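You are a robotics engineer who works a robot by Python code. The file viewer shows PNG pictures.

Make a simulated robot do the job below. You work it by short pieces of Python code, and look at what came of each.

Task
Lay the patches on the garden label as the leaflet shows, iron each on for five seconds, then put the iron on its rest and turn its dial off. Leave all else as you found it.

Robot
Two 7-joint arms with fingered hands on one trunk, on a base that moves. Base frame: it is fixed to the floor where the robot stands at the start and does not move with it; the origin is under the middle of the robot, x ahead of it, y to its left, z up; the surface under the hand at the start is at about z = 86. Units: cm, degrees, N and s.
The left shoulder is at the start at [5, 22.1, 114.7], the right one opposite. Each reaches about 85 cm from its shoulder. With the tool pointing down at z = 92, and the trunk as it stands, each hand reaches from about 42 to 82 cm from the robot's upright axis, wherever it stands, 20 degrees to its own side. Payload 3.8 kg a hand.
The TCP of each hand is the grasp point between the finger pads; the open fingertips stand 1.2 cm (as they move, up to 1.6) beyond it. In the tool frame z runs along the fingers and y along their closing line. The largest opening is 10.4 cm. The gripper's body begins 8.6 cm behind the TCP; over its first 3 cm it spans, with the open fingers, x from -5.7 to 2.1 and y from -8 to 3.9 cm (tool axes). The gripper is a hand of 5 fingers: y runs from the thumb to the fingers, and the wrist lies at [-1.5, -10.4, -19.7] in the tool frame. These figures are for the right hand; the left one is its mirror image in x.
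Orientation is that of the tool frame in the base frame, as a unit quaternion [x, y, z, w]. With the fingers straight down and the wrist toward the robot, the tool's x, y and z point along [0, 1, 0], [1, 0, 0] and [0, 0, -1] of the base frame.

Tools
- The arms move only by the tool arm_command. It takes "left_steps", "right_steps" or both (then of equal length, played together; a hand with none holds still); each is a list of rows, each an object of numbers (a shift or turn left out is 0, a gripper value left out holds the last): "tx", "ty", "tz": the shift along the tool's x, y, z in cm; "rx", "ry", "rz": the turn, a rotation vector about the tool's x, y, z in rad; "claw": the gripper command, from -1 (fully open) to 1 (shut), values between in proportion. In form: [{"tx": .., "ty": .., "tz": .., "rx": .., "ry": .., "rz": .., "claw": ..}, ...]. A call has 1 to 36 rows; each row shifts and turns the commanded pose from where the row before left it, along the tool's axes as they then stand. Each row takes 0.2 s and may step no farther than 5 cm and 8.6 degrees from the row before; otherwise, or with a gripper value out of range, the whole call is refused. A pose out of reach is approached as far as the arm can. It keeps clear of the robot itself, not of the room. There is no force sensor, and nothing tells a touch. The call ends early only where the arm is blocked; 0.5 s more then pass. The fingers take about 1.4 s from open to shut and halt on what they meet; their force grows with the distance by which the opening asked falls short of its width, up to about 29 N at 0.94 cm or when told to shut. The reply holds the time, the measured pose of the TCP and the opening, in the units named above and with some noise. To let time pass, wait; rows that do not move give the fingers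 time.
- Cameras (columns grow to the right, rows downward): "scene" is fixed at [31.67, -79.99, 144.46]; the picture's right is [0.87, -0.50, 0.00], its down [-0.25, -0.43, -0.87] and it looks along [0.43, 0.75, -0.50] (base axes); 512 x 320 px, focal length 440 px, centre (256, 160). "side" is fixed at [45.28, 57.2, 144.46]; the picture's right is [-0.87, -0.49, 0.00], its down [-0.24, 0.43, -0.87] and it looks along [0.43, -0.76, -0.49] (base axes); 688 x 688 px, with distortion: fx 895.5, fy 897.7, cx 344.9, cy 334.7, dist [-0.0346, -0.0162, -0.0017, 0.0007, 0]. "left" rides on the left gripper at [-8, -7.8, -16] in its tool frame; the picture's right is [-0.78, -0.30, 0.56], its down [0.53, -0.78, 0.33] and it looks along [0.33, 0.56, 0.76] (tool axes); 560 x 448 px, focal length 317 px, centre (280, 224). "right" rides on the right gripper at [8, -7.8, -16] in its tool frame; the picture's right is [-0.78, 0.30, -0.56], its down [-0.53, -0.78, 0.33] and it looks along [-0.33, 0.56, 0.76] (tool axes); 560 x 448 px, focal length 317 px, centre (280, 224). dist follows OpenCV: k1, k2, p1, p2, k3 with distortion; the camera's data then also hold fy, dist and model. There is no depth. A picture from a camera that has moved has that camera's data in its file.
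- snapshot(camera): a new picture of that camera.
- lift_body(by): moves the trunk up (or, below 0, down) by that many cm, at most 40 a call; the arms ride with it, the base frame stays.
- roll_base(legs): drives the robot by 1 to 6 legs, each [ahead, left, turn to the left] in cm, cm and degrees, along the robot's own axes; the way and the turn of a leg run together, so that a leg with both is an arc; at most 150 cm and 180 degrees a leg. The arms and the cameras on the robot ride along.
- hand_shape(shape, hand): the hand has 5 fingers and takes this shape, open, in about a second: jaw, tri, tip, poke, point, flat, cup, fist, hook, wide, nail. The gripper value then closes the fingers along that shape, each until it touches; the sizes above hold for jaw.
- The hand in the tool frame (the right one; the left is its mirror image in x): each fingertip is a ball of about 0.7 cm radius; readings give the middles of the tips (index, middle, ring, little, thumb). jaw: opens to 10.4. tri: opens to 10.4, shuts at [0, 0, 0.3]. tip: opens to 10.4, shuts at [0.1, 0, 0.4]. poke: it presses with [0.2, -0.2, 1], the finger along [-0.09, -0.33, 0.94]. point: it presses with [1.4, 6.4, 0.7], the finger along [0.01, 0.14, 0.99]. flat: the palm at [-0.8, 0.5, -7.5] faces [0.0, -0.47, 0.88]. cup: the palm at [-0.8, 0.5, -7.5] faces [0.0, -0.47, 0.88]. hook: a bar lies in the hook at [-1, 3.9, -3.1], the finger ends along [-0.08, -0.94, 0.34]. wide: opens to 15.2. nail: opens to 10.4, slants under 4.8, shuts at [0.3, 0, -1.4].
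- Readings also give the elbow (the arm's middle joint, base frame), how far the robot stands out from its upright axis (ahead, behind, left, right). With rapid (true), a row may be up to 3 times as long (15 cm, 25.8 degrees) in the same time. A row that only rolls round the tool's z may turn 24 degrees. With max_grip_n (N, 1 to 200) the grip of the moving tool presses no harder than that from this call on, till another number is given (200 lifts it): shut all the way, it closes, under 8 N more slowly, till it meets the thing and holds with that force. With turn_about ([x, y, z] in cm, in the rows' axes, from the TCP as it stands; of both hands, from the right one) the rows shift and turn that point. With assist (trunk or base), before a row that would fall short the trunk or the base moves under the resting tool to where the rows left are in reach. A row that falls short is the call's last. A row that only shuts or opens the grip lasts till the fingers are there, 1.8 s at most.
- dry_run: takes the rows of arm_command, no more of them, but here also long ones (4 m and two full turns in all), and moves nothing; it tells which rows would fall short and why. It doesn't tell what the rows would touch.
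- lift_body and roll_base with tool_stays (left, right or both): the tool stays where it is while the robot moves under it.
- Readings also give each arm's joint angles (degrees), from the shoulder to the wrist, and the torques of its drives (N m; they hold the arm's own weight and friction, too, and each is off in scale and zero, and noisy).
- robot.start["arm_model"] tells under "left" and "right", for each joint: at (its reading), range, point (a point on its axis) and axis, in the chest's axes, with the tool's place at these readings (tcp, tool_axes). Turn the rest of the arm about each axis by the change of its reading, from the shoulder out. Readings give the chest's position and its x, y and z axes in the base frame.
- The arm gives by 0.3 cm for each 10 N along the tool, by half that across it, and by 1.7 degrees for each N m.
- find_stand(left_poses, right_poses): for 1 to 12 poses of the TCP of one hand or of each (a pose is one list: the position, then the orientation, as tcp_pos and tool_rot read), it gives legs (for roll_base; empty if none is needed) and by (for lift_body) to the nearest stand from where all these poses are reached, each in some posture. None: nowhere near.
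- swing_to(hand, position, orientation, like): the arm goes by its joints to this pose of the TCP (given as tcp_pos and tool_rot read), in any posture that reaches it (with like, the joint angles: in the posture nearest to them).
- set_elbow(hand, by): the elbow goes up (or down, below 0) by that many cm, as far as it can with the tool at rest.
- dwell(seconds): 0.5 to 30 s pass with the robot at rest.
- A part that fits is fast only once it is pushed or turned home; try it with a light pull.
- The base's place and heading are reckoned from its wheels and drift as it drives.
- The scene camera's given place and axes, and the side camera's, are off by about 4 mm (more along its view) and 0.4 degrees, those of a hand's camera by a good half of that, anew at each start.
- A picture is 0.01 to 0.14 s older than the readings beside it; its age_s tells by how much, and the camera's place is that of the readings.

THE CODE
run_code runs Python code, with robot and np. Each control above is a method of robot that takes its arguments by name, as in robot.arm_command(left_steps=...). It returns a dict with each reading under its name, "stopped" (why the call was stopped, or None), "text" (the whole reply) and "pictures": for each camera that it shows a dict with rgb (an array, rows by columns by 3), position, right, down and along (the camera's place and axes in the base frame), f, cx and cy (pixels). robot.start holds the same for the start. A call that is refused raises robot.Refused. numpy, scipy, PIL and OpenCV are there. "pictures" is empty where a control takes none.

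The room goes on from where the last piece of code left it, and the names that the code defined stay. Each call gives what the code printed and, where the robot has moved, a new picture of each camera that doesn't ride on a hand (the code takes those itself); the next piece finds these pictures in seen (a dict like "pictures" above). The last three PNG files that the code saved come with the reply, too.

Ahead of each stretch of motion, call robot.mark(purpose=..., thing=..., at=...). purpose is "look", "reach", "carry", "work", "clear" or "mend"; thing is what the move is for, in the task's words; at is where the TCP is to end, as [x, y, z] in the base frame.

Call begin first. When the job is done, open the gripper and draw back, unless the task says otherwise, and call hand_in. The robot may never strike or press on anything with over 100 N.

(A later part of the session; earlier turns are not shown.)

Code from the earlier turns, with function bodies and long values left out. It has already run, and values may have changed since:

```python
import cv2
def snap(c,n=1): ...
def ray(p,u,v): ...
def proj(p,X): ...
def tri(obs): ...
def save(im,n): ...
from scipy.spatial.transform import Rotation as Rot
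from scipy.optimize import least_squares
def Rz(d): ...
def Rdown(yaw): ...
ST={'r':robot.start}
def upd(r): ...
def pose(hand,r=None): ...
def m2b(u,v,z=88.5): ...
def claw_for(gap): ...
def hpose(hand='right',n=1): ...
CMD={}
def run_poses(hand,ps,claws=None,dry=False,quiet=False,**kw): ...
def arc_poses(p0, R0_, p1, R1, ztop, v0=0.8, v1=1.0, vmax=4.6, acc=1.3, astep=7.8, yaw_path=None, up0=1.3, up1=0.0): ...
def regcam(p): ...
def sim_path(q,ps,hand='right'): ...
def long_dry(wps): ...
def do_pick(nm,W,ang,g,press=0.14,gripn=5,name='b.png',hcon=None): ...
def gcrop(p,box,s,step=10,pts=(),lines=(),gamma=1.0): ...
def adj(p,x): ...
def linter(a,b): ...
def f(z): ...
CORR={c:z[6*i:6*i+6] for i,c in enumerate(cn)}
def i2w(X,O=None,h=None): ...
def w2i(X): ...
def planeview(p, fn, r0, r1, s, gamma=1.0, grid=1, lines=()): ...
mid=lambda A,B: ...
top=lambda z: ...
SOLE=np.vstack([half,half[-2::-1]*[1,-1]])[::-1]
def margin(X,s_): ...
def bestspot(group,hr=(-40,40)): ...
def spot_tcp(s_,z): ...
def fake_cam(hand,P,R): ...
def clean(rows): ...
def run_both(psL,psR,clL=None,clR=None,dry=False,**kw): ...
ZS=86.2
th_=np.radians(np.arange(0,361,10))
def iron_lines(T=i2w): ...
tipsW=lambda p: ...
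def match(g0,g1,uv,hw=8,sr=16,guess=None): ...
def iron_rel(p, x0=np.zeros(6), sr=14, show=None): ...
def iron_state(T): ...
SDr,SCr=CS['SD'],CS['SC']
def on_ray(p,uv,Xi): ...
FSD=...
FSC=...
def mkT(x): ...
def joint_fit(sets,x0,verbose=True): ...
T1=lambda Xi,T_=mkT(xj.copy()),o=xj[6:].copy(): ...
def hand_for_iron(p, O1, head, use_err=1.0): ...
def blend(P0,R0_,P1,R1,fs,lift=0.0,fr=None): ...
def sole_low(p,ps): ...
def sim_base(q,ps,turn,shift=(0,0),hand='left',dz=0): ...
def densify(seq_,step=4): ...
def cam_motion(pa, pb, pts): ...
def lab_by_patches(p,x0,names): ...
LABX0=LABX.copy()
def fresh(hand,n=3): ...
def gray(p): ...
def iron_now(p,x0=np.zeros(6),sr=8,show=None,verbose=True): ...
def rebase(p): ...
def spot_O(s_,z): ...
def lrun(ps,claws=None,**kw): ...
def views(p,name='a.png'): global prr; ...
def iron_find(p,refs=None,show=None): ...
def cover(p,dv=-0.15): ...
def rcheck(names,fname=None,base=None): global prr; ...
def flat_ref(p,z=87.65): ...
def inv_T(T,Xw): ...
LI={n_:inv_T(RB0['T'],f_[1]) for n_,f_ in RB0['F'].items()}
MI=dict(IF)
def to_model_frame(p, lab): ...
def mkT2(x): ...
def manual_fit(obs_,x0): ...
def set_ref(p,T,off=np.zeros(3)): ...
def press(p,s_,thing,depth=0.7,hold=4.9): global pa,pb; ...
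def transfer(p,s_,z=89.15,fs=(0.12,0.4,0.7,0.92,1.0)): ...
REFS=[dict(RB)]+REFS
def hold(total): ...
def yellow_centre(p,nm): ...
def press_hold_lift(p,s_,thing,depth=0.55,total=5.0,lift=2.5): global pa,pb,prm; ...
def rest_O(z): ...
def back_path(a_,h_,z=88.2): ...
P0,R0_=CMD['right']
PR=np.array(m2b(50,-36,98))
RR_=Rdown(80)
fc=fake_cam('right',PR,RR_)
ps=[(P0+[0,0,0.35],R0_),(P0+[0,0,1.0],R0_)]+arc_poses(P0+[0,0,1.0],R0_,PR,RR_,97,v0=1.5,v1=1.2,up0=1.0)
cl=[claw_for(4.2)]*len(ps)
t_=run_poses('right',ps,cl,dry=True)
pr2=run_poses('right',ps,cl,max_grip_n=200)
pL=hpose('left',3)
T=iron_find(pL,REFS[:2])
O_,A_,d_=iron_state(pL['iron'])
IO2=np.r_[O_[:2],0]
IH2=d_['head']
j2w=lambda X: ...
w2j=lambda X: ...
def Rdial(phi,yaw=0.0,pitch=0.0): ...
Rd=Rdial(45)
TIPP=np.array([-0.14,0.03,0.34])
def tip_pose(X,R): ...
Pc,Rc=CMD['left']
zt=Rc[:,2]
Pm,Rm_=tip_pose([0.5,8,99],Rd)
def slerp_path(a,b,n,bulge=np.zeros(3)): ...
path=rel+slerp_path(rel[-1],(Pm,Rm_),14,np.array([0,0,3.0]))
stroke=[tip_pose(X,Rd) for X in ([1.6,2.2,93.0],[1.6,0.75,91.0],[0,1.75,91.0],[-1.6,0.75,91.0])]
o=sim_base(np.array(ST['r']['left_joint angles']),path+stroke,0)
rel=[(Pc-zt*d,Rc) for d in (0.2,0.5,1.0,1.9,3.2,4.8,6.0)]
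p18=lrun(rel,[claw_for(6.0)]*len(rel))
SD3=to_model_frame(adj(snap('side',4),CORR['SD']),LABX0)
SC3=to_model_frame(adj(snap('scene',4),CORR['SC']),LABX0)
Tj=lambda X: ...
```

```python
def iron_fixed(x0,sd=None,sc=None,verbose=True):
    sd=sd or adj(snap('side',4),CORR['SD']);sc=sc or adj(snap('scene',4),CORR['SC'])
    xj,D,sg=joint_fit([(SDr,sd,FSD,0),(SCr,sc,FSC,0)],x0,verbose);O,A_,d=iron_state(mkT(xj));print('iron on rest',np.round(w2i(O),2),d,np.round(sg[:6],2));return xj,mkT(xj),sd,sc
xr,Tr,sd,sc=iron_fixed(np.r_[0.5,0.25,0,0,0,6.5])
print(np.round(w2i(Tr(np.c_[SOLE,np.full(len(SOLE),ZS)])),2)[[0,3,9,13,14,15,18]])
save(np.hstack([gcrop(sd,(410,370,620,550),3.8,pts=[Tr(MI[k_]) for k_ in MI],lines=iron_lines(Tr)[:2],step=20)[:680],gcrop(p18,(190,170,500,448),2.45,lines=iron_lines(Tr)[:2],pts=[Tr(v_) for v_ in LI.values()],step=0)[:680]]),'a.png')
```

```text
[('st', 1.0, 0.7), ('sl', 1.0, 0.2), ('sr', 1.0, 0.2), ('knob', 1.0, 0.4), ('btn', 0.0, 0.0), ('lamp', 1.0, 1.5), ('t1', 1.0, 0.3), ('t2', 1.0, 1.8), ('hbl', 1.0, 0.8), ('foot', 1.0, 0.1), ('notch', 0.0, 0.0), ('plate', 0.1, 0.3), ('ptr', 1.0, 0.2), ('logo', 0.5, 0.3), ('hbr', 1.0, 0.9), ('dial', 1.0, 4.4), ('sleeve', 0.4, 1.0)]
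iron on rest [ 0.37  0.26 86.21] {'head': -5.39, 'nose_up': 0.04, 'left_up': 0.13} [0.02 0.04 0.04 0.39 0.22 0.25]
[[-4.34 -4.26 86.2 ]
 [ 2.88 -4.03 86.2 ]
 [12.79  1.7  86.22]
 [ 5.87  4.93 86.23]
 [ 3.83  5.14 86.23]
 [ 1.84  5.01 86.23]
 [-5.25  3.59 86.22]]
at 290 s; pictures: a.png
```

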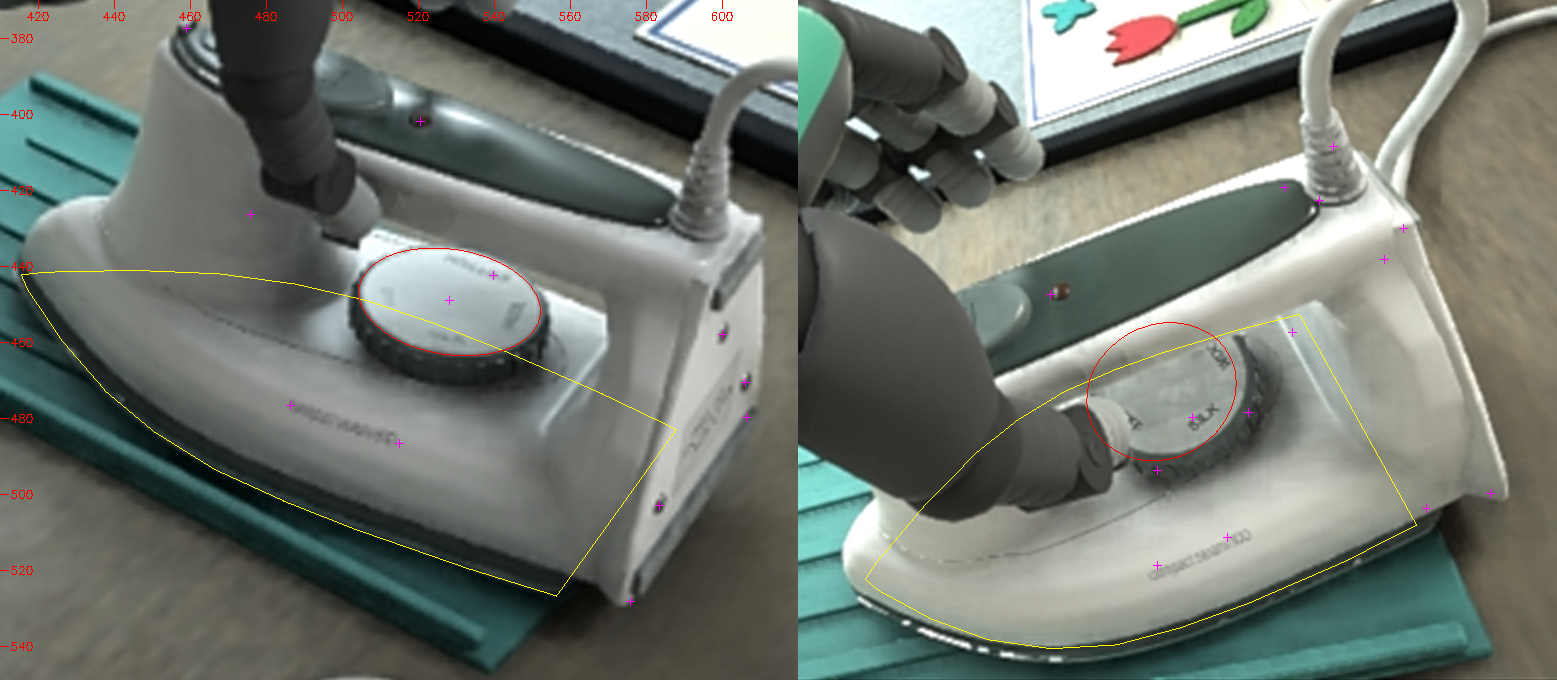

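```python
O_,A_,d_=iron_state(Tr);IO2=np.r_[O_[:2],0]+[0.02,0.08,0];IH2=d_['head']+0.2
Rd=Rdial(45,yaw=0)
Pm,Rm_=tip_pose([0.8,7.0,97.0],Rd)
path=slerp_path(CMD['left'],(Pm,Rm_),13,np.r_[Rz(IH2)[:2,:2]@[0,1.5],3.2])
tp=np.array([w2j(P+p18['tips']@R.T) for P,R in path])
print(np.round(tp[:,[0,2,3,4]].reshape(len(tp),-1),1))
stroke=[tip_pose(X,Rd) for X in ([1.6,2.2,93.0],[1.6,0.75,90.6],[0,1.75,90.6],[-1.6,0.75,90.6])]
t_=run_poses('left',path+stroke,dry=True);print(t_[:200])
print(np.round([np.degrees(np.linalg.norm(Rot.from_matrix(b[1]@a[1].T).as_rotvec())) for a,b in zip([CMD['left']]+path,path)],1))
```

```text
[[  1.   -2.3  98.8   4.2  -2.2  98.1   6.2  -2.6  99.3   0.8   4.6  95.9]
 [  1.3  -1.6  99.4   4.5  -1.2  98.6   6.6  -1.5  99.7   0.4   5.2  96.5]
 [  1.7  -0.8 100.1   4.8  -0.1  99.1   6.9  -0.1 100.1  -0.1   5.9  97.2]
 [  2.1   0.2 100.7   5.    1.2  99.6   7.2   1.5 100.4  -0.6   6.6  97.9]
 [  2.5   1.2 101.2   5.3   2.5  99.9   7.5   3.1 100.6  -1.1   7.2  98.5]
 [  3.    2.2 101.4   5.4   3.9  99.9   7.6   4.7 100.5  -1.6   7.6  98.9]
 [  3.4   3.1 101.3   5.5   5.1  99.7   7.5   6.2 100.1  -2.    7.9  99.1]
 [  3.7   3.9 100.9   5.4   6.2  99.1   7.3   7.5  99.4  -2.4   7.9  99. ]
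 [  4.    4.7 100.3   5.3   7.1  98.3   7.    8.7  98.5  -2.6   7.9  98.7]
 [  4.2   5.3  99.5   5.1   7.8  97.5   6.7   9.6  97.5  -2.8   7.7  98.3]
 [  4.3   5.8  98.7   4.9   8.4  96.6   6.2  10.4  96.6  -3.    7.5  97.8]
 [  4.4   6.3  97.9   4.6   8.9  95.8   5.8  10.9  95.8  -3.    7.3  97.3]
 [  4.4   6.6  97.3   4.4   9.2  95.2   5.5  11.3  95.1  -3.    7.1  97. ]]
every row is in reach
left fingertips at the last pose, as now bent (base frame): [[66.8, -13.0, 90.9], [66.9, -11.8, 89.7], [67.0, -10.4, 88.9], [68.2, -8.4, 88.8], [59.3, -11.8, 90.6]]
[4.1 5.5 6.5 7.4 8.  8.3 8.5 8.3 8.  7.4 6.5 5.5 4.1]
at 290 s; pictures: scene, side
```

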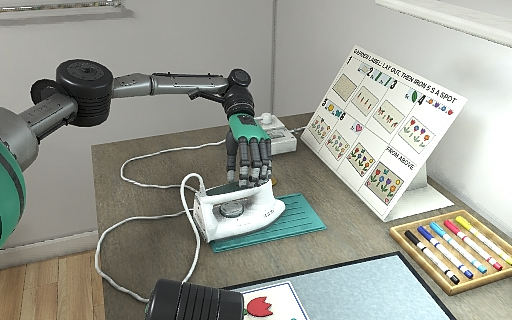

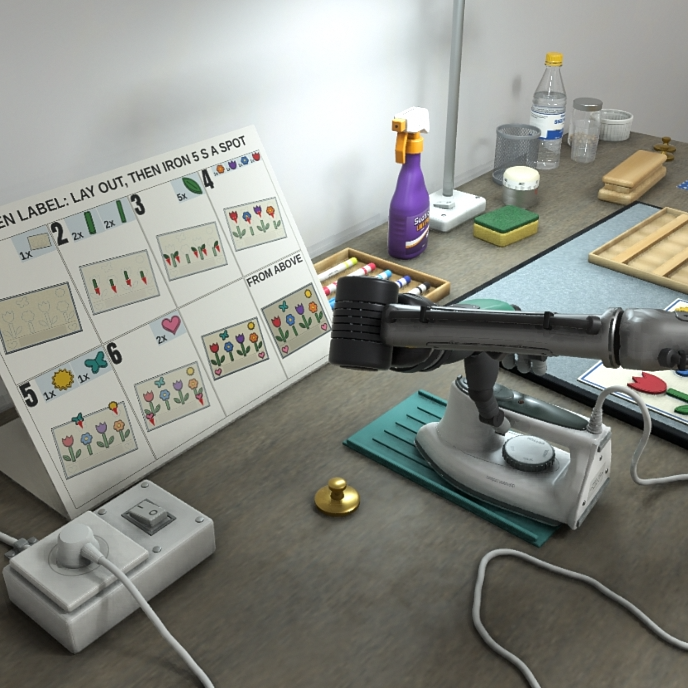

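```python
robot.mark(purpose='reach',thing="iron's dial",at=[float(v_) for v_ in stroke[1][0]])
p19=lrun(path)
r=robot.hand_shape(shape='poke',hand='left');upd(r)
p20=hpose('left',3);p20['cmd']=CMD['left'];p20['read']=pose('left');print(p20['tips'],p20['gap'],r['left_joint angles'],r['left_elbow'])
print(np.round(w2j(tipsW(p20)),2))
Tj=lambda X:j2w(X)
sd=adj(snap('side',4),CORR['SD']);sc=adj(snap('scene',4),CORR['SC']);prr=hpose('right',3)
save(gcrop(p20,(100,100,500,448),2.6,lines=iron_lines(Tj)[:2],pts=list(tipsW(p20)),step=20),'a.png')
save(np.hstack([gcrop(sc,(170,110,290,230),6,pts=list(tipsW(p20)),step=20),gcrop(prr,(380,30,500,150),6,pts=list(tipsW(p20)),step=20)]),'b.png')
```

```text
t=294.0 stopped=None cmd [66.03  -5.98  97.141] err cam [-0.086 -0.006  0.059] read [-0.02   0.05   0.079] rot [-0.022 -0.226 -0.039] gap 6.12 tips [-0.66  3.68  0.38  1.09  3.77  0.39  2.66  3.68  0.03 -0.05 -3.82  0.26] tq [2.69, 9.47, 9.07, 2.45, 0.71, 0.6, -0.14]
[[-0.21  0.52  0.55]
 [ 0.8  -0.37 -4.14]
 [ 2.51 -0.69 -4.92]
 [ 3.91 -0.78 -5.55]
 [-0.95  0.07 -3.79]] 0.0 [-47.7, 59.8, 66.5, 91.2, 118.3, -61.6, 1.1] [24.19, 6.85, 106.79]
[[  1.23   6.79  96.93]
 [  0.33  10.82  99.52]
 [  0.02  12.58  98.87]
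 [ -0.07  14.02  98.32]
 [  0.77   9.34 100.52]]
at 296 s; pictures: scene, side, a.png, b.png
```

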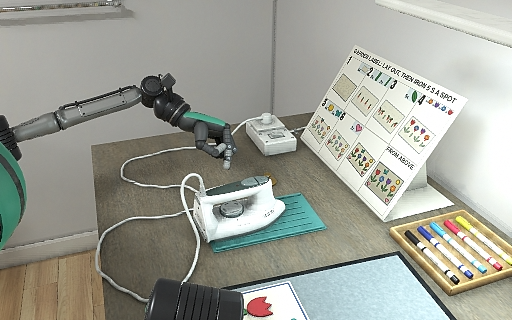

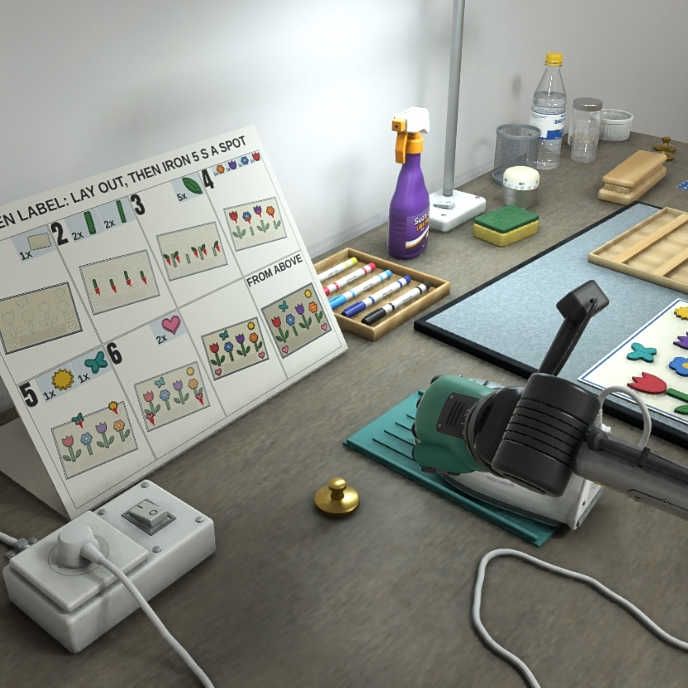

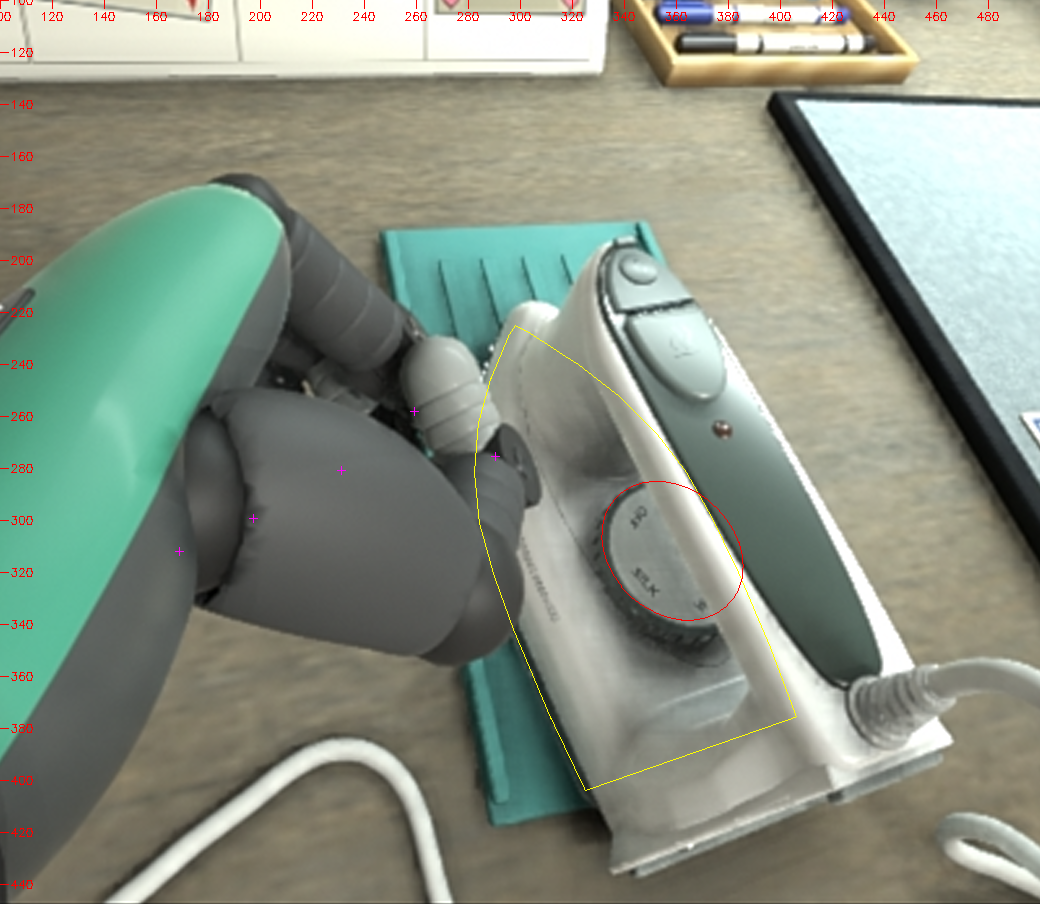

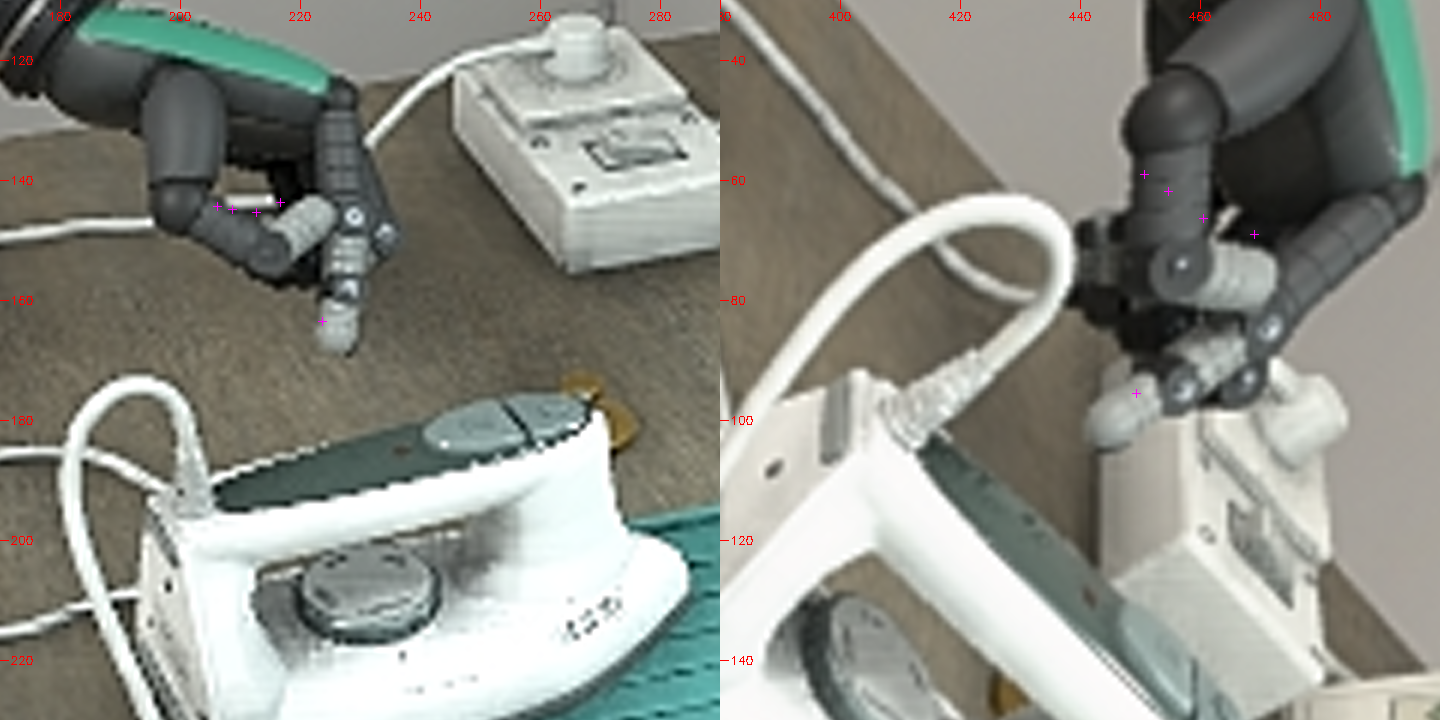

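```python
scm=to_model_frame(sc,LABX0);Ph,Rh=p20['hand']
print('right cam check: ptr',proj(prr,Tj(MI['ptr'])),'lamp',proj(prr,Tj(MI['lamp'])),'st',proj(prr,Tj(MI['st'])));print('sc check',proj(scm,Tj(MI['ptr'])),proj(scm,Tj(MI['lamp'])))
J={'thumbIP':[(scm,215,152),(prr,457,74),(p20,295,281)],'thumbMP':[(scm,199.5,143.5),(prr,456,49),(p20,283,336)],'thumbtip':[(scm,222,145.5),(prr,468,76.5),(p20,268,243)],
'idxPIP':[(scm,229,146),(prr,471,85),(p20,250,228)],'idxMCP':[(scm,226.5,126),(prr,494,62),(p20,195,180)]}
for n_,o in J.items():
    X,e=tri(o);print(n_,'tool',np.round(Rh.T@(X-Ph),2),'iron',np.round(w2j(X),2),e)
def on_x(p,uv,x_):
    d=Rh.T@ray(p,*uv);o=Rh.T@(np.array(p['position'])-Ph);return o+d*(x_-o[0])/d[0]
for n_,a,b,x_ in (('tip',(226.3,165),(445,101),-0.25),('DIP',(227.5,158),(456.5,94.5),-0.45),('PIP',(229,146),(471,85),-0.65),('midPIP',(234,148.5),(467.5,93.5),1.0)):
    print(n_,np.round(on_x(scm,a,x_),2),np.round(on_x(prr,b,x_),2))
save(gcrop(prr,(385,40,500,165),8,pts=[Tj(MI[k_]) for k_ in('ptr','lamp','st','dial')],lines=iron_lines(Tj)[1:2],step=10),'a.png')
```

```text
right cam check: ptr [403.416 157.39 ] lamp [443.327 128.866] st [390.683 107.594]
sc check [237.29  218.965] [237.037 184.845]
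thumbIP tool [-1.41 -1.17 -1.92] iron [-0.47  7.69 99.51] [array([-0.6,  0.6]), array([1.7, 0.4]), array([-1.3,  1.4])]
thumbMP tool [-1.22 -3.92 -4.32] iron [ -3.23   9.53 101.06] [array([-1. ,  1.4]), array([ 1.5, -0.8]), array([-2.1, -4.8])]
thumbtip tool [-1.17  0.89 -3.04] iron [  1.59   8.66 100.15] [array([-0.1,  0.5]), array([2., 0.]), array([-1.2,  3.6])]
idxPIP tool [-0.37  2.66 -2.88] iron [ 3.36  9.11 99.47] [array([0. , 0.2]), array([ 0.8, -0.1]), array([-0.5,  1.4])]
idxMCP tool [-0.82  3.32 -7.34] iron [  4.01  11.93 102.95] [array([-0. , -0.2]), array([1.1, 0.3]), array([-0.3,  3.8])]
tip [-0.25  0.89  0.97] [-0.25  0.44  1.6 ]
DIP [-0.45  1.54 -0.4 ] [-0.45  1.33 -0.21]
PIP [-0.65  2.58 -2.86] [-0.65  2.34 -2.62]
midPIP [ 1.    4.06 -2.52] [ 1.    3.96 -2.28]
at 296 s; pictures: a.png
```

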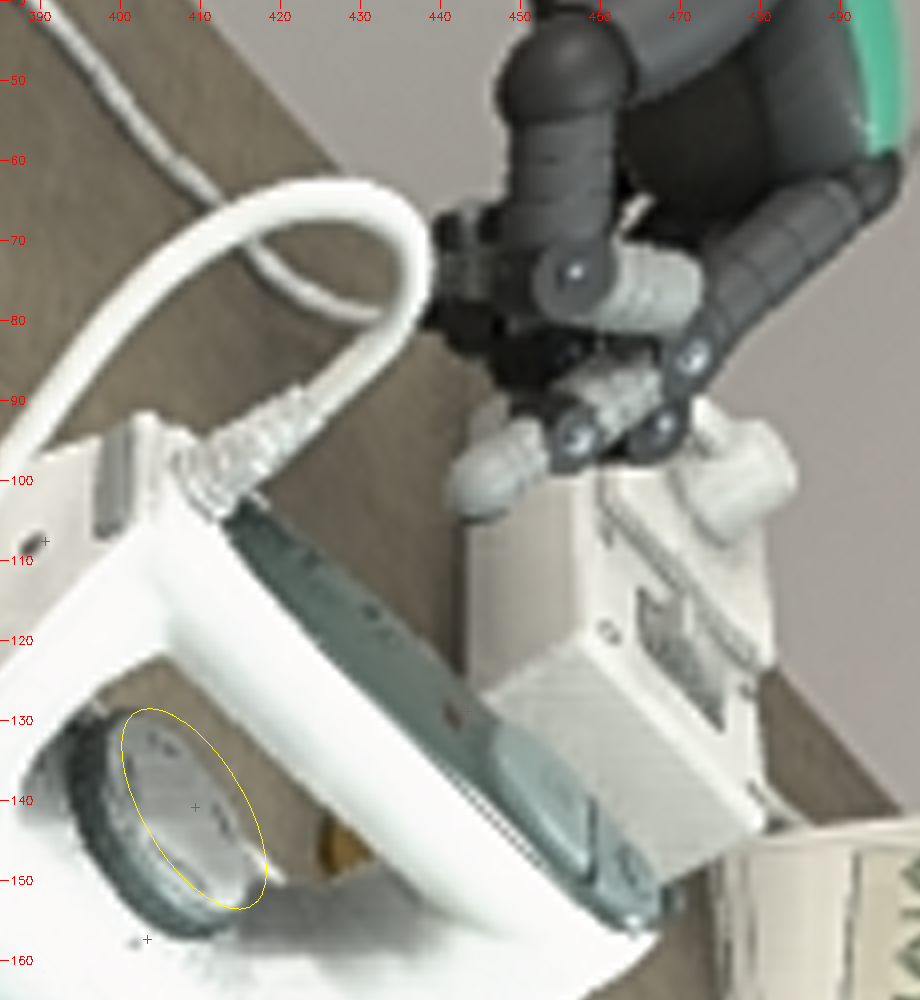

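```python
ob=[(p18,MI['lamp'],(296.9,288.8)),(p18,MI['hbl'],(478.7,373)),(p18,np.array([-0.55,1.45,90.6]),(355.3,340.2)),(p18,MI['t1'],(333,406)),(p18,MI['t2'],(375,387.5)),
    (p20,MI['lamp'],(377.7,265.4)),(p20,np.array([-0.55,1.45,90.6]),(348,323.8)),(p20,MI['hbl'],(335.5,435.5)),(p20,MI['knob'],(339.5,192.7))]
s=least_squares(lambda o:np.ravel([proj(c,j2w(X+o[:3]))-uv for c,X,uv in ob]),np.zeros(3),loss='soft_l1');OL=s.x;print('offset',OL,np.round(s.fun,1))
def dial_view(p,off=OL,s_=60,rng_=3.2,gamma=1.0):
    return planeview(p,lambda A,B:j2w(np.stack([A,B,0*A+90.6],-1)+off),(-rng_,rng_),(-rng_,rng_),s_,gamma,lines=[np.c_[2.3*np.cos(th_),2.3*np.sin(th_)]])
save(np.hstack([dial_view(p18,s_=90),dial_view(p20,s_=90)]),'a.png')
# hand model in the tool frame: (point, radius)
dt=Rh.T@(Rz(IH2)@OL)
HMOD={'tip':([-0.25,0.35,0.45],0.72),'DIP':([-0.45,1.05,-0.9],0.85),'mid':([-0.5,1.6,-2.1],0.85),'PIP':([-0.6,2.2,-3.3],0.95),'prox':([-0.7,2.7,-5.3],0.95),
 'thIP':([-1.2,-1.4,-2.4],0.95),'thtip':([-1.0,0.3,-3.6],0.85),'thmid':([-1.1,-2.7,-3.6],1.0),'thMP':([-1.0,-4.1,-4.8],1.2),'midPIP':([1.0,3.3,-2.9],0.95),'midDIP':([0.95,0.7,-2.3],0.9),'ringDIP':([2.6,0.5,-3.1],0.9),'ringPIP':([2.7,3.0,-3.6],0.95),'litDIP':([4,0.3,-4],0.85)}
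print('tool-frame shift due to the offset',dt)
def clear_iron(X):
    a,b,z=X;b=abs(b);ang=np.linspace(0,2*np.pi,120)
    dh=np.min(np.hypot(b-1.75*np.cos(ang),z-94.4-1.25*np.sin(ang)))
    dd=np.hypot(max(np.hypot(a,b)-2.6,0),max(z-90.6,0))
    hw=np.interp(z,[87,90,92,95.5],[4.5,3.7,2.8,1.9]);dw=np.hypot(np.hypot(max(a+3.9,0),max(b-hw,0)),max(z-95.6,0))
    pw=np.interp(z,[89.5,91,93,95.5],[2.7,2.2,1.9,1.8]);pa_=np.interp(z,[89.5,91,93],[3.2,3.8,4]);dp=np.hypot(np.hypot(max(pa_+pw-a,0),b)-pw,max(z-95.8,0))
    db=np.hypot(max(b-4.0,0),max(z-89.5,0))
    return dict(handle=dh,dial=dd,heel=dw,pillar=dp,body=db)
def stroke_clear(R,r_,angs,verbose=False):
    Rj=Rz(-IH2)@R;out={}
    for an in angs:
        c=np.array([r_*np.cos(np.radians(an)),r_*np.sin(np.radians(an)),91.32])
        for n_,(x_,rad) in HMOD.items():
            X=c+Rj@(np.array(x_)-HMOD['tip'][0])
            for k_,d in clear_iron(X).items():
                if n_=='tip' and k_ in('dial','body'): continue
                if d-rad<out.get(k_,(9,))[0]: out[k_]=(round(float(d-rad),2),n_,an)
    return out
for phi,yw,pt in ((45,0,0),(50,0,0),(55,0,0),(50,15,0),(55,15,0),(50,0,-15),(55,0,-15),(50,25,0)):
    print(phi,yw,pt,stroke_clear(Rdial(phi,yw,pt),1.8,(25,60,90,120,155)))
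```

```text
offset [-0.357  0.295  0.631] [ 0.3  1.   1.6 -2.1 -1.2  0.3 -0.5 -1.7 -0.7 -0.5 -1.5  0.  -1.2 -1.  -0.1  1.7  0.2  0.8]
tool-frame shift due to the offset [-0.239 -0.354 -0.656]
45 0 0 {'handle': (-0.54, 'thIP', 25), 'heel': (-0.43, 'thIP', 155), 'pillar': (1.09, 'DIP', 25), 'dial': (0.97, 'DIP', 155), 'body': (1.75, 'ringDIP', 155)}
50 0 0 {'handle': (-0.28, 'thIP', 25), 'heel': (-0.43, 'thIP', 155), 'pillar': (1.12, 'DIP', 25), 'dial': (0.89, 'DIP', 120), 'body': (1.42, 'ringDIP', 25)}
55 0 0 {'handle': (-0.02, 'thIP', 155), 'heel': (-0.4, 'thIP', 155), 'pillar': (1.15, 'DIP', 25), 'dial': (0.81, 'DIP', 155), 'body': (1.1, 'ringDIP', 25)}
50 15 0 {'handle': (-0.74, 'thIP', 155), 'heel': (-0.78, 'thIP', 155), 'pillar': (1.42, 'DIP', 25), 'dial': (0.89, 'DIP', 120), 'body': (1.36, 'ringDIP', 25)}
55 15 0 {'handle': (-0.49, 'thIP', 155), 'heel': (-0.83, 'thIP', 155), 'pillar': (1.46, 'DIP', 25), 'dial': (0.81, 'DIP', 155), 'body': (1.03, 'ringDIP', 25)}
50 0 -15 {'handle': (-0.48, 'thIP', 155), 'heel': (-0.95, 'thIP', 155), 'pillar': (1.51, 'DIP', 25), 'dial': (0.98, 'DIP', 155), 'body': (1.35, 'ringDIP', 155)}
55 0 -15 {'handle': (-0.27, 'thIP', 25), 'heel': (-0.95, 'thIP', 155), 'pillar': (1.54, 'DIP', 25), 'dial': (0.89, 'DIP', 155), 'body': (1.02, 'ringDIP', 25)}
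50 25 0 {'handle': (-0.94, 'thmid', 25), 'heel': (-1.07, 'thMP', 155), 'pillar': (1.55, 'tip', 25), 'dial': (0.89, 'DIP', 25), 'body': (1.24, 'ringDIP', 25)}
at 296 s; pictures: a.png
```

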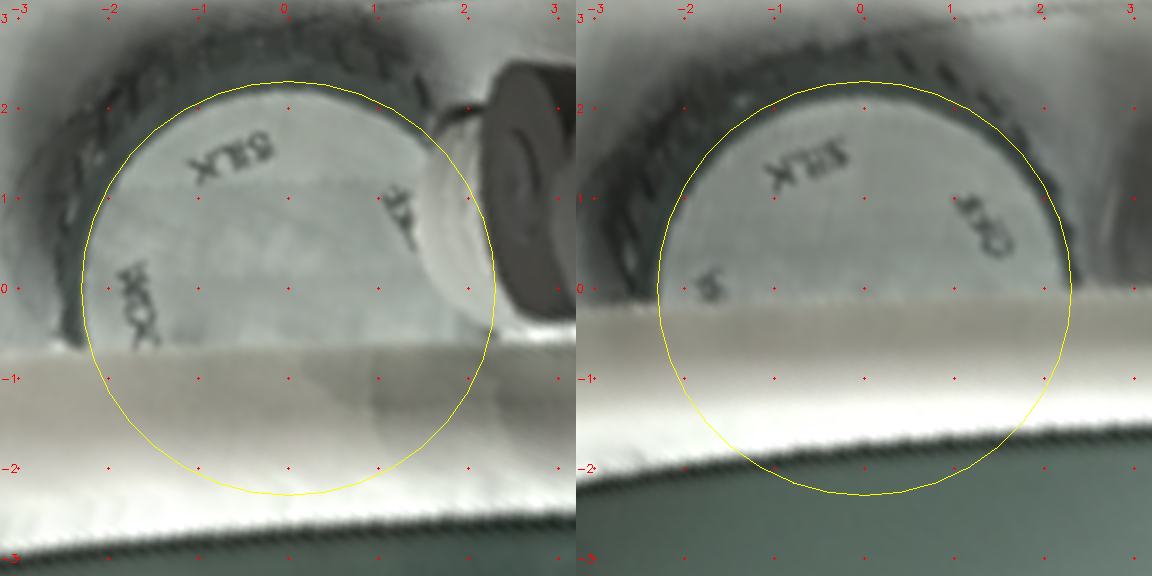

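```python
res=[]
for phi in (45,50,55,60,65,70):
    for yw in (-40,-30,-20,-10,0):
        for pt in (-20,-10,0,10,20,30):
            R=Rdial(phi,yw,pt);c=stroke_clear(R,1.8,(25,90,155));Rj=Rz(-IH2)@R
            wr=Rj@(np.array([1.5,-10.4,-19.7])-HMOD['tip'][0])+[0,1.2,91.3]
            res.append((min(v_[0] for v_ in c.values()),phi,yw,pt,np.round(wr,0).tolist(),np.round(-Rj[2],2).tolist(),{k_:v_[:2] for k_,v_ in c.items()}))
res.sort(key=lambda r_:-r_[0])
for r_ in res[:22]: print(r_)
```

```text
(0.34, 65, 0, 10, [-7.0, 22.0, 99.0], [0.91, 0.07, 0.42], {'handle': (0.65, 'thIP'), 'heel': (0.34, 'thIP'), 'pillar': (0.82, 'midPIP'), 'dial': (0.48, 'midDIP'), 'body': (0.41, 'ringDIP')})
(0.26, 60, 0, 10, [-7.0, 21.0, 101.0], [0.87, 0.09, 0.49], {'handle': (0.39, 'thIP'), 'heel': (0.26, 'thIP'), 'pillar': (0.84, 'midPIP'), 'dial': (0.62, 'midDIP'), 'body': (0.7, 'ringPIP')})
(0.25, 65, -10, 0, [-7.0, 22.0, 98.0], [0.91, -0.0, 0.42], {'handle': (0.66, 'DIP'), 'heel': (0.25, 'thIP'), 'pillar': (0.79, 'midPIP'), 'dial': (0.48, 'midDIP'), 'body': (0.42, 'ringDIP')})
(0.19, 55, 0, 20, [-3.0, 21.0, 103.0], [0.82, 0.2, 0.54], {'handle': (0.24, 'thIP'), 'heel': (0.76, 'thIP'), 'pillar': (0.19, 'midPIP'), 'dial': (0.55, 'midDIP'), 'body': (0.4, 'ringPIP')})
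(0.19, 65, -20, -10, [-7.0, 22.0, 97.0], [0.91, -0.07, 0.42], {'handle': (0.62, 'DIP'), 'heel': (0.19, 'thIP'), 'pillar': (0.76, 'midPIP'), 'dial': (0.47, 'midDIP'), 'body': (0.38, 'ringDIP')})
(0.16, 65, -30, -20, [-7.0, 22.0, 96.0], [0.91, -0.14, 0.4], {'handle': (0.6, 'DIP'), 'heel': (0.16, 'thIP'), 'pillar': (0.74, 'midPIP'), 'dial': (0.44, 'midDIP'), 'body': (0.3, 'ringDIP')})
(0.15, 70, 0, 10, [-7.0, 22.0, 97.0], [0.94, 0.06, 0.34], {'handle': (0.82, 'DIP'), 'heel': (0.42, 'thIP'), 'pillar': (0.77, 'midPIP'), 'dial': (0.35, 'midDIP'), 'body': (0.15, 'ringDIP')})
(0.14, 60, -10, 0, [-7.0, 21.0, 100.0], [0.87, -0.0, 0.5], {'handle': (0.48, 'thIP'), 'heel': (0.14, 'thIP'), 'pillar': (0.79, 'midPIP'), 'dial': (0.64, 'midDIP'), 'body': (0.72, 'ringDIP')})
(0.14, 70, -10, 0, [-7.0, 22.0, 97.0], [0.94, -0.0, 0.34], {'handle': (0.78, 'DIP'), 'heel': (0.35, 'thIP'), 'pillar': (0.75, 'midPIP'), 'dial': (0.35, 'midDIP'), 'body': (0.14, 'ringDIP')})
(0.13, 55, 0, 10, [-7.0, 20.0, 102.0], [0.82, 0.1, 0.56], {'handle': (0.13, 'thIP'), 'heel': (0.18, 'thIP'), 'pillar': (0.83, 'mid'), 'dial': (0.73, 'DIP'), 'body': (1.01, 'ringPIP')})
(0.12, 55, -10, 10, [-4.0, 21.0, 102.0], [0.82, 0.1, 0.56], {'handle': (0.27, 'mid'), 'heel': (0.59, 'thIP'), 'pillar': (0.12, 'midPIP'), 'dial': (0.61, 'midDIP'), 'body': (0.64, 'ringPIP')})
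(0.11, 60, -10, 10, [-4.0, 22.0, 101.0], [0.87, 0.09, 0.49], {'handle': (0.47, 'mid'), 'heel': (0.7, 'thIP'), 'pillar': (0.11, 'midPIP'), 'dial': (0.44, 'midDIP'), 'body': (0.27, 'ringPIP')})
(0.11, 70, -20, -10, [-7.0, 22.0, 96.0], [0.94, -0.06, 0.34], {'handle': (0.75, 'DIP'), 'heel': (0.31, 'thIP'), 'pillar': (0.73, 'midPIP'), 'dial': (0.33, 'midDIP'), 'body': (0.11, 'ringDIP')})
(0.08, 60, 0, 20, [-3.0, 22.0, 101.0], [0.87, 0.17, 0.47], {'handle': (0.51, 'thIP'), 'heel': (0.83, 'thIP'), 'pillar': (0.16, 'midPIP'), 'dial': (0.39, 'midDIP'), 'body': (0.08, 'ringPIP')})
(0.07, 60, -20, 0, [-4.0, 22.0, 100.0], [0.87, -0.0, 0.5], {'handle': (0.37, 'mid'), 'heel': (0.6, 'thIP'), 'pillar': (0.07, 'midPIP'), 'dial': (0.46, 'midDIP'), 'body': (0.45, 'ringPIP')})
(0.06, 55, -20, 0, [-4.0, 21.0, 101.0], [0.82, -0.0, 0.57], {'handle': (0.16, 'mid'), 'heel': (0.46, 'thIP'), 'pillar': (0.06, 'midPIP'), 'dial': (0.65, 'midDIP'), 'body': (0.87, 'ringPIP')})
(0.06, 60, -20, -10, [-8.0, 21.0, 99.0], [0.87, -0.09, 0.49], {'handle': (0.5, 'DIP'), 'heel': (0.06, 'thIP'), 'pillar': (0.76, 'midPIP'), 'dial': (0.63, 'midDIP'), 'body': (0.68, 'ringDIP')})
(0.05, 50, -10, 10, [-4.0, 20.0, 104.0], [0.77, 0.11, 0.63], {'handle': (0.05, 'thIP'), 'heel': (0.49, 'thIP'), 'pillar': (0.09, 'midPIP'), 'dial': (0.8, 'midDIP'), 'body': (1.01, 'ringPIP')})
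(0.05, 70, -30, -20, [-7.0, 23.0, 95.0], [0.94, -0.12, 0.32], {'handle': (0.73, 'DIP'), 'heel': (0.28, 'thIP'), 'pillar': (0.71, 'midPIP'), 'dial': (0.3, 'midDIP'), 'body': (0.05, 'ringDIP')})
(0.04, 60, -30, -10, [-4.0, 22.0, 99.0], [0.87, -0.09, 0.49], {'handle': (0.32, 'mid'), 'heel': (0.54, 'thIP'), 'pillar': (0.04, 'midPIP'), 'dial': (0.45, 'midDIP'), 'body': (0.51, 'ringDIP')})
(0.03, 55, -10, 0, [-8.0, 20.0, 101.0], [0.82, -0.0, 0.57], {'handle': (0.24, 'thIP'), 'heel': (0.03, 'thIP'), 'pillar': (0.78, 'midPIP'), 'dial': (0.8, 'midDIP'), 'body': (1.04, 'ringDIP')})
(0.03, 60, -30, -20, [-8.0, 22.0, 97.0], [0.87, -0.17, 0.47], {'handle': (0.48, 'DIP'), 'heel': (0.03, 'thIP'), 'pillar': (0.74, 'midPIP'), 'dial': (0.59, 'midDIP'), 'body': (0.6, 'ringDIP')})
at 296 s; pictures: none, as the robot has not moved
```

```python
Rd=Rdial(55,0,14);print(stroke_clear(Rd,1.85,(38,60,90,120,142)))
TIPP=np.array([-0.22,0.45,0.5]);DC=OL+[0,0,90.6]
def tipc(an,r_=1.85,h=0.0): return DC+[r_*np.cos(np.radians(an)),r_*np.sin(np.radians(an)),0.72+h]
def tip_pose(X,R): return j2w(X)-R@TIPP,R
goal=tip_pose(tipc(38,h=0.45)+[0,0.1,0],Rd);via=tip_pose(tipc(38,h=0.45)+[0,2.2,1.3],Rd)
ps=blend(*CMD['left'],*via,[0.2,0.6,1.0],fr=[0.35,0.75,1])+blend(*via,*goal,[0.55,0.88,1.0])
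t_=run_poses('left',ps+[tip_pose(tipc(an,h=-0.8),Rd) for an in (38,90,142)],dry=True);print(t_[:200]);assert t_.startswith('every')
robot.mark(purpose='reach',thing="iron's dial",at=[float(v_) for v_ in goal[0]])
p21=lrun(ps)
def dial_look(p,name='a.png'):
    global sc,prr
    sc=to_model_frame(adj(snap('scene',4),CORR['SC']),LABX0);prr=hpose('right',4)
    tw=tipsW(p)[0];print('tip rel dial',np.round(w2j(tw)-DC,2),'tool',p['tips'][0]);tm=j2w(w2j(tw)-OL)
    L=iron_lines(lambda X:j2w(X))[1:2]
    save(np.hstack([gcrop(p,(220,190,400,370),3.2,lines=[j2w(np.c_[2.3*np.cos(th_),2.3*np.sin(th_),0*th_]+DC)],pts=[tw],step=0),gcrop(sc,(207,177,255,225),12,lines=L,pts=[tm],step=0),gcrop(prr,(383,102,447,166),9,lines=L,pts=[tm],step=0)]),name)
dial_look(p21)
```

```text
{'handle': (0.55, 'thIP', 38), 'heel': (0.74, 'thIP', 142), 'pillar': (0.98, 'midPIP', 38), 'dial': (0.69, 'DIP', 142), 'body': (1.05, 'ringPIP', 142)}
every row is in reach
left fingertips at the last pose, as now bent (base frame): [[63.0, -11.6, 91.2], [63.7, -7.2, 92.9], [63.7, -5.5, 92.1], [63.9, -4.3, 91.3], [63.9, -8.6, 94.3]]
t=297.3 stopped=None cmd [ 65.576 -11.152  92.562] err cam [ 0.135 -0.053  0.08 ] read [ 0.094  0.122 -0.062] rot [ 0.099 -0.233 -0.101] gap 0.0 tips [-0.22  0.15  0.28  0.87 -0.45 -4.63  2.51 -0.65 -5.46 -0.64 -0.26 -4.08] tq [4.34, 10.15, 8.79, 2.63, 0.79, 0.2, -0.1]
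tip rel dial [1.36 1.43 1.41] tool [-0.22  0.15  0.28]
at 297 s; pictures: scene, side, a.png
```

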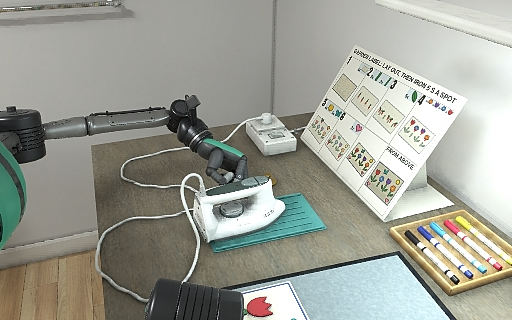

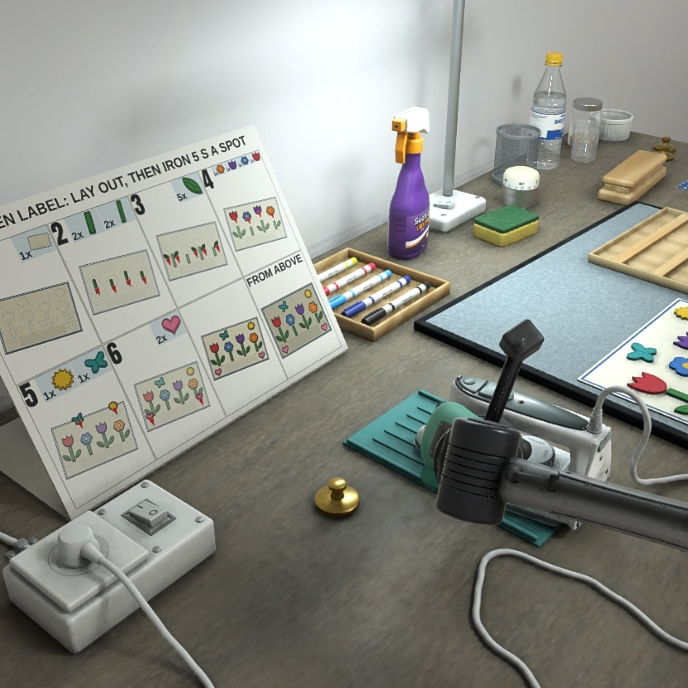

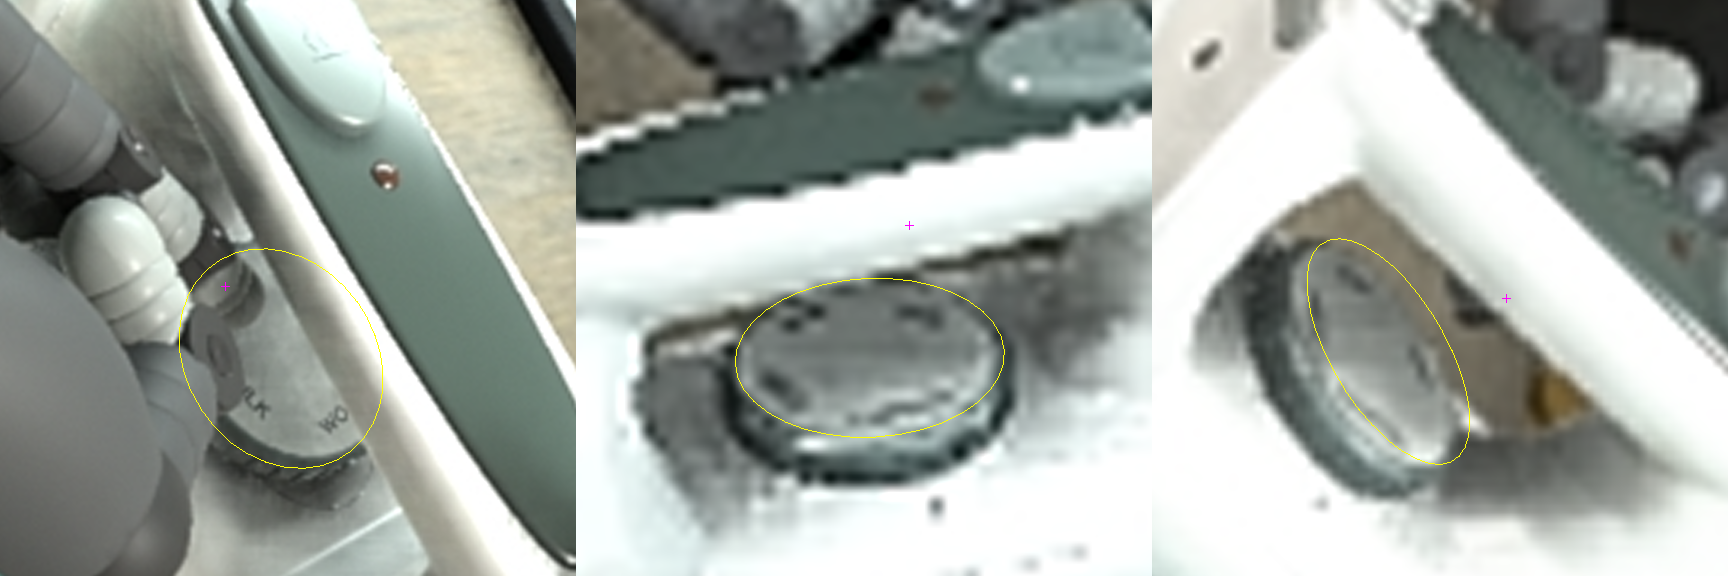

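```python
TIPP=np.array([-0.24,0.1,0.31])
ERR=(p21['hand'][0]+p21['read'][0])/2-CMD['left'][0];print(ERR)
xt=(Rz(-IH2)@Rd)[:,0];print(xt)
def press_off(d): return np.array([0,0,-0.3*d])+xt*0.7*d/abs(xt[2])
def tp(an,d,r_=1.85):
    X=tipc(an,r_)+(press_off(d) if d>0 else [0,0,-d]);P,R=tip_pose(X,Rd);return P-ERR*[1,1,0],R
robot.mark(purpose='work',thing="iron's dial",at=[float(v_) for v_ in tp(142,0.5)[0]])
tq0=np.array(ST['r']['left_joint torques'])
p22=lrun([tp(38,-0.25),tp(38,0.2),tp(38,0.5)]);print('torque change',np.array(ST['r']['left_joint torques'])-tq0);dial_look(p22)
```

```text
[0.114 0.035 0.009]
[ 0.     0.574 -0.819]
t=298.3 stopped=None cmd [ 65.749 -11.277  91.441] err cam [ 0.212 -0.053  0.574] read [ 0.161 -0.013  0.389] rot [-0.176 -0.523 -0.012] gap 0.0 tips [-0.3  -0.08  0.32  0.87 -0.45 -4.63  2.51 -0.65 -5.46 -0.64 -0.26 -4.08] tq [0.97, 9.0, 4.19, 1.93, -1.03, -0.6, -0.32]
torque change [-3.37 -1.15 -4.6  -0.7  -1.82 -0.8  -0.22]
tip rel dial [1.38 1.3  0.86] tool [-0.3  -0.08  0.32]
at 298 s; pictures: scene, side, a.png
```

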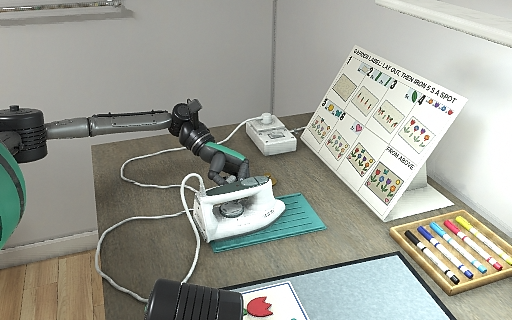

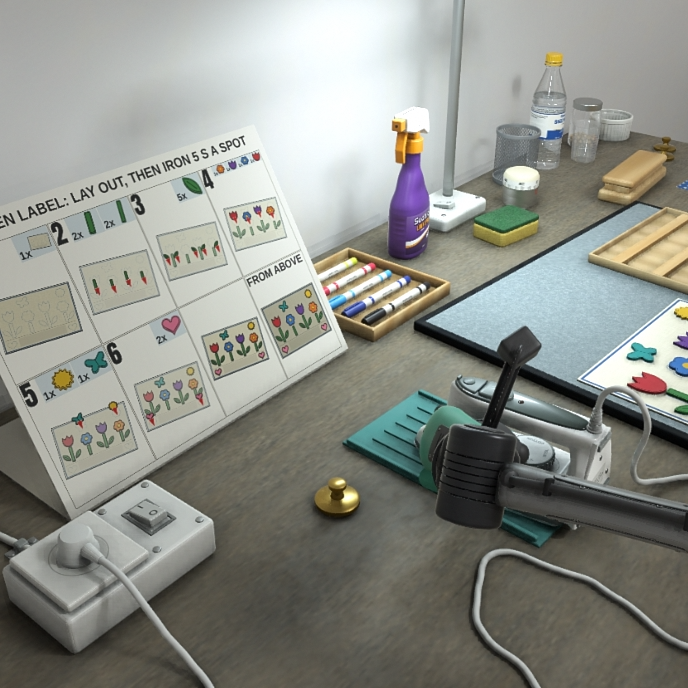

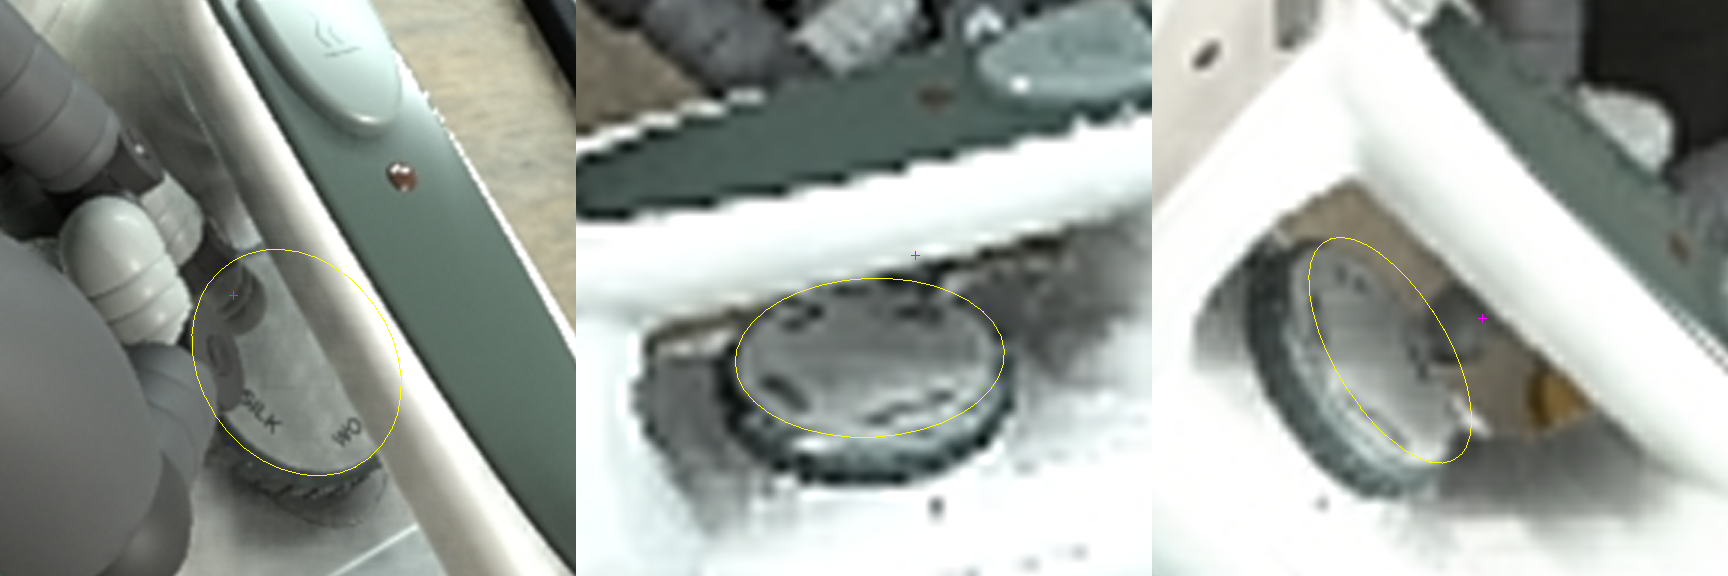

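```python
def arc_from(P0,a0,a1,rho,n):
    t=np.arange(1,n+1)/n;an=np.radians(a0+(a1-a0)*(0.6*t+0.4*(3*t**2-2*t**3)));a0=np.radians(a0)
    return [(P0+Rz(IH2)@[rho*(np.cos(a)-np.cos(a0)),rho*(np.sin(a)-np.sin(a0)),0],Rd) for a in an]
PS0=CMD['left'][0].copy()
ps=arc_from(PS0,40,144,1.75,8)
p23=lrun(ps);print('torque change',np.array(ST['r']['left_joint torques'])-tq0);dial_look(p23)
save(np.hstack([dial_view(p22,s_=90),dial_view(p23,s_=90)]),'b.png')
```

```text
t=300.2 stopped=None cmd [ 62.995 -11.123  91.441] err cam [0.092 0.027 0.535] read [ 0.105 -0.057  0.349] rot [-0.07  -0.513  0.045] gap 0.0 tips [-0.18 -0.12  0.3   0.87 -0.45 -4.63  2.51 -0.65 -5.46 -0.64 -0.26 -4.08] tq [-0.13, 8.25, 5.4, 2.47, -0.66, -0.13, -0.26]
torque change [-4.47 -1.9  -3.39 -0.16 -1.45 -0.33 -0.16]
tip rel dial [-1.53  1.36  0.74] tool [-0.18 -0.12  0.3 ]
at 300 s; pictures: scene, side, a.png, b.png
```

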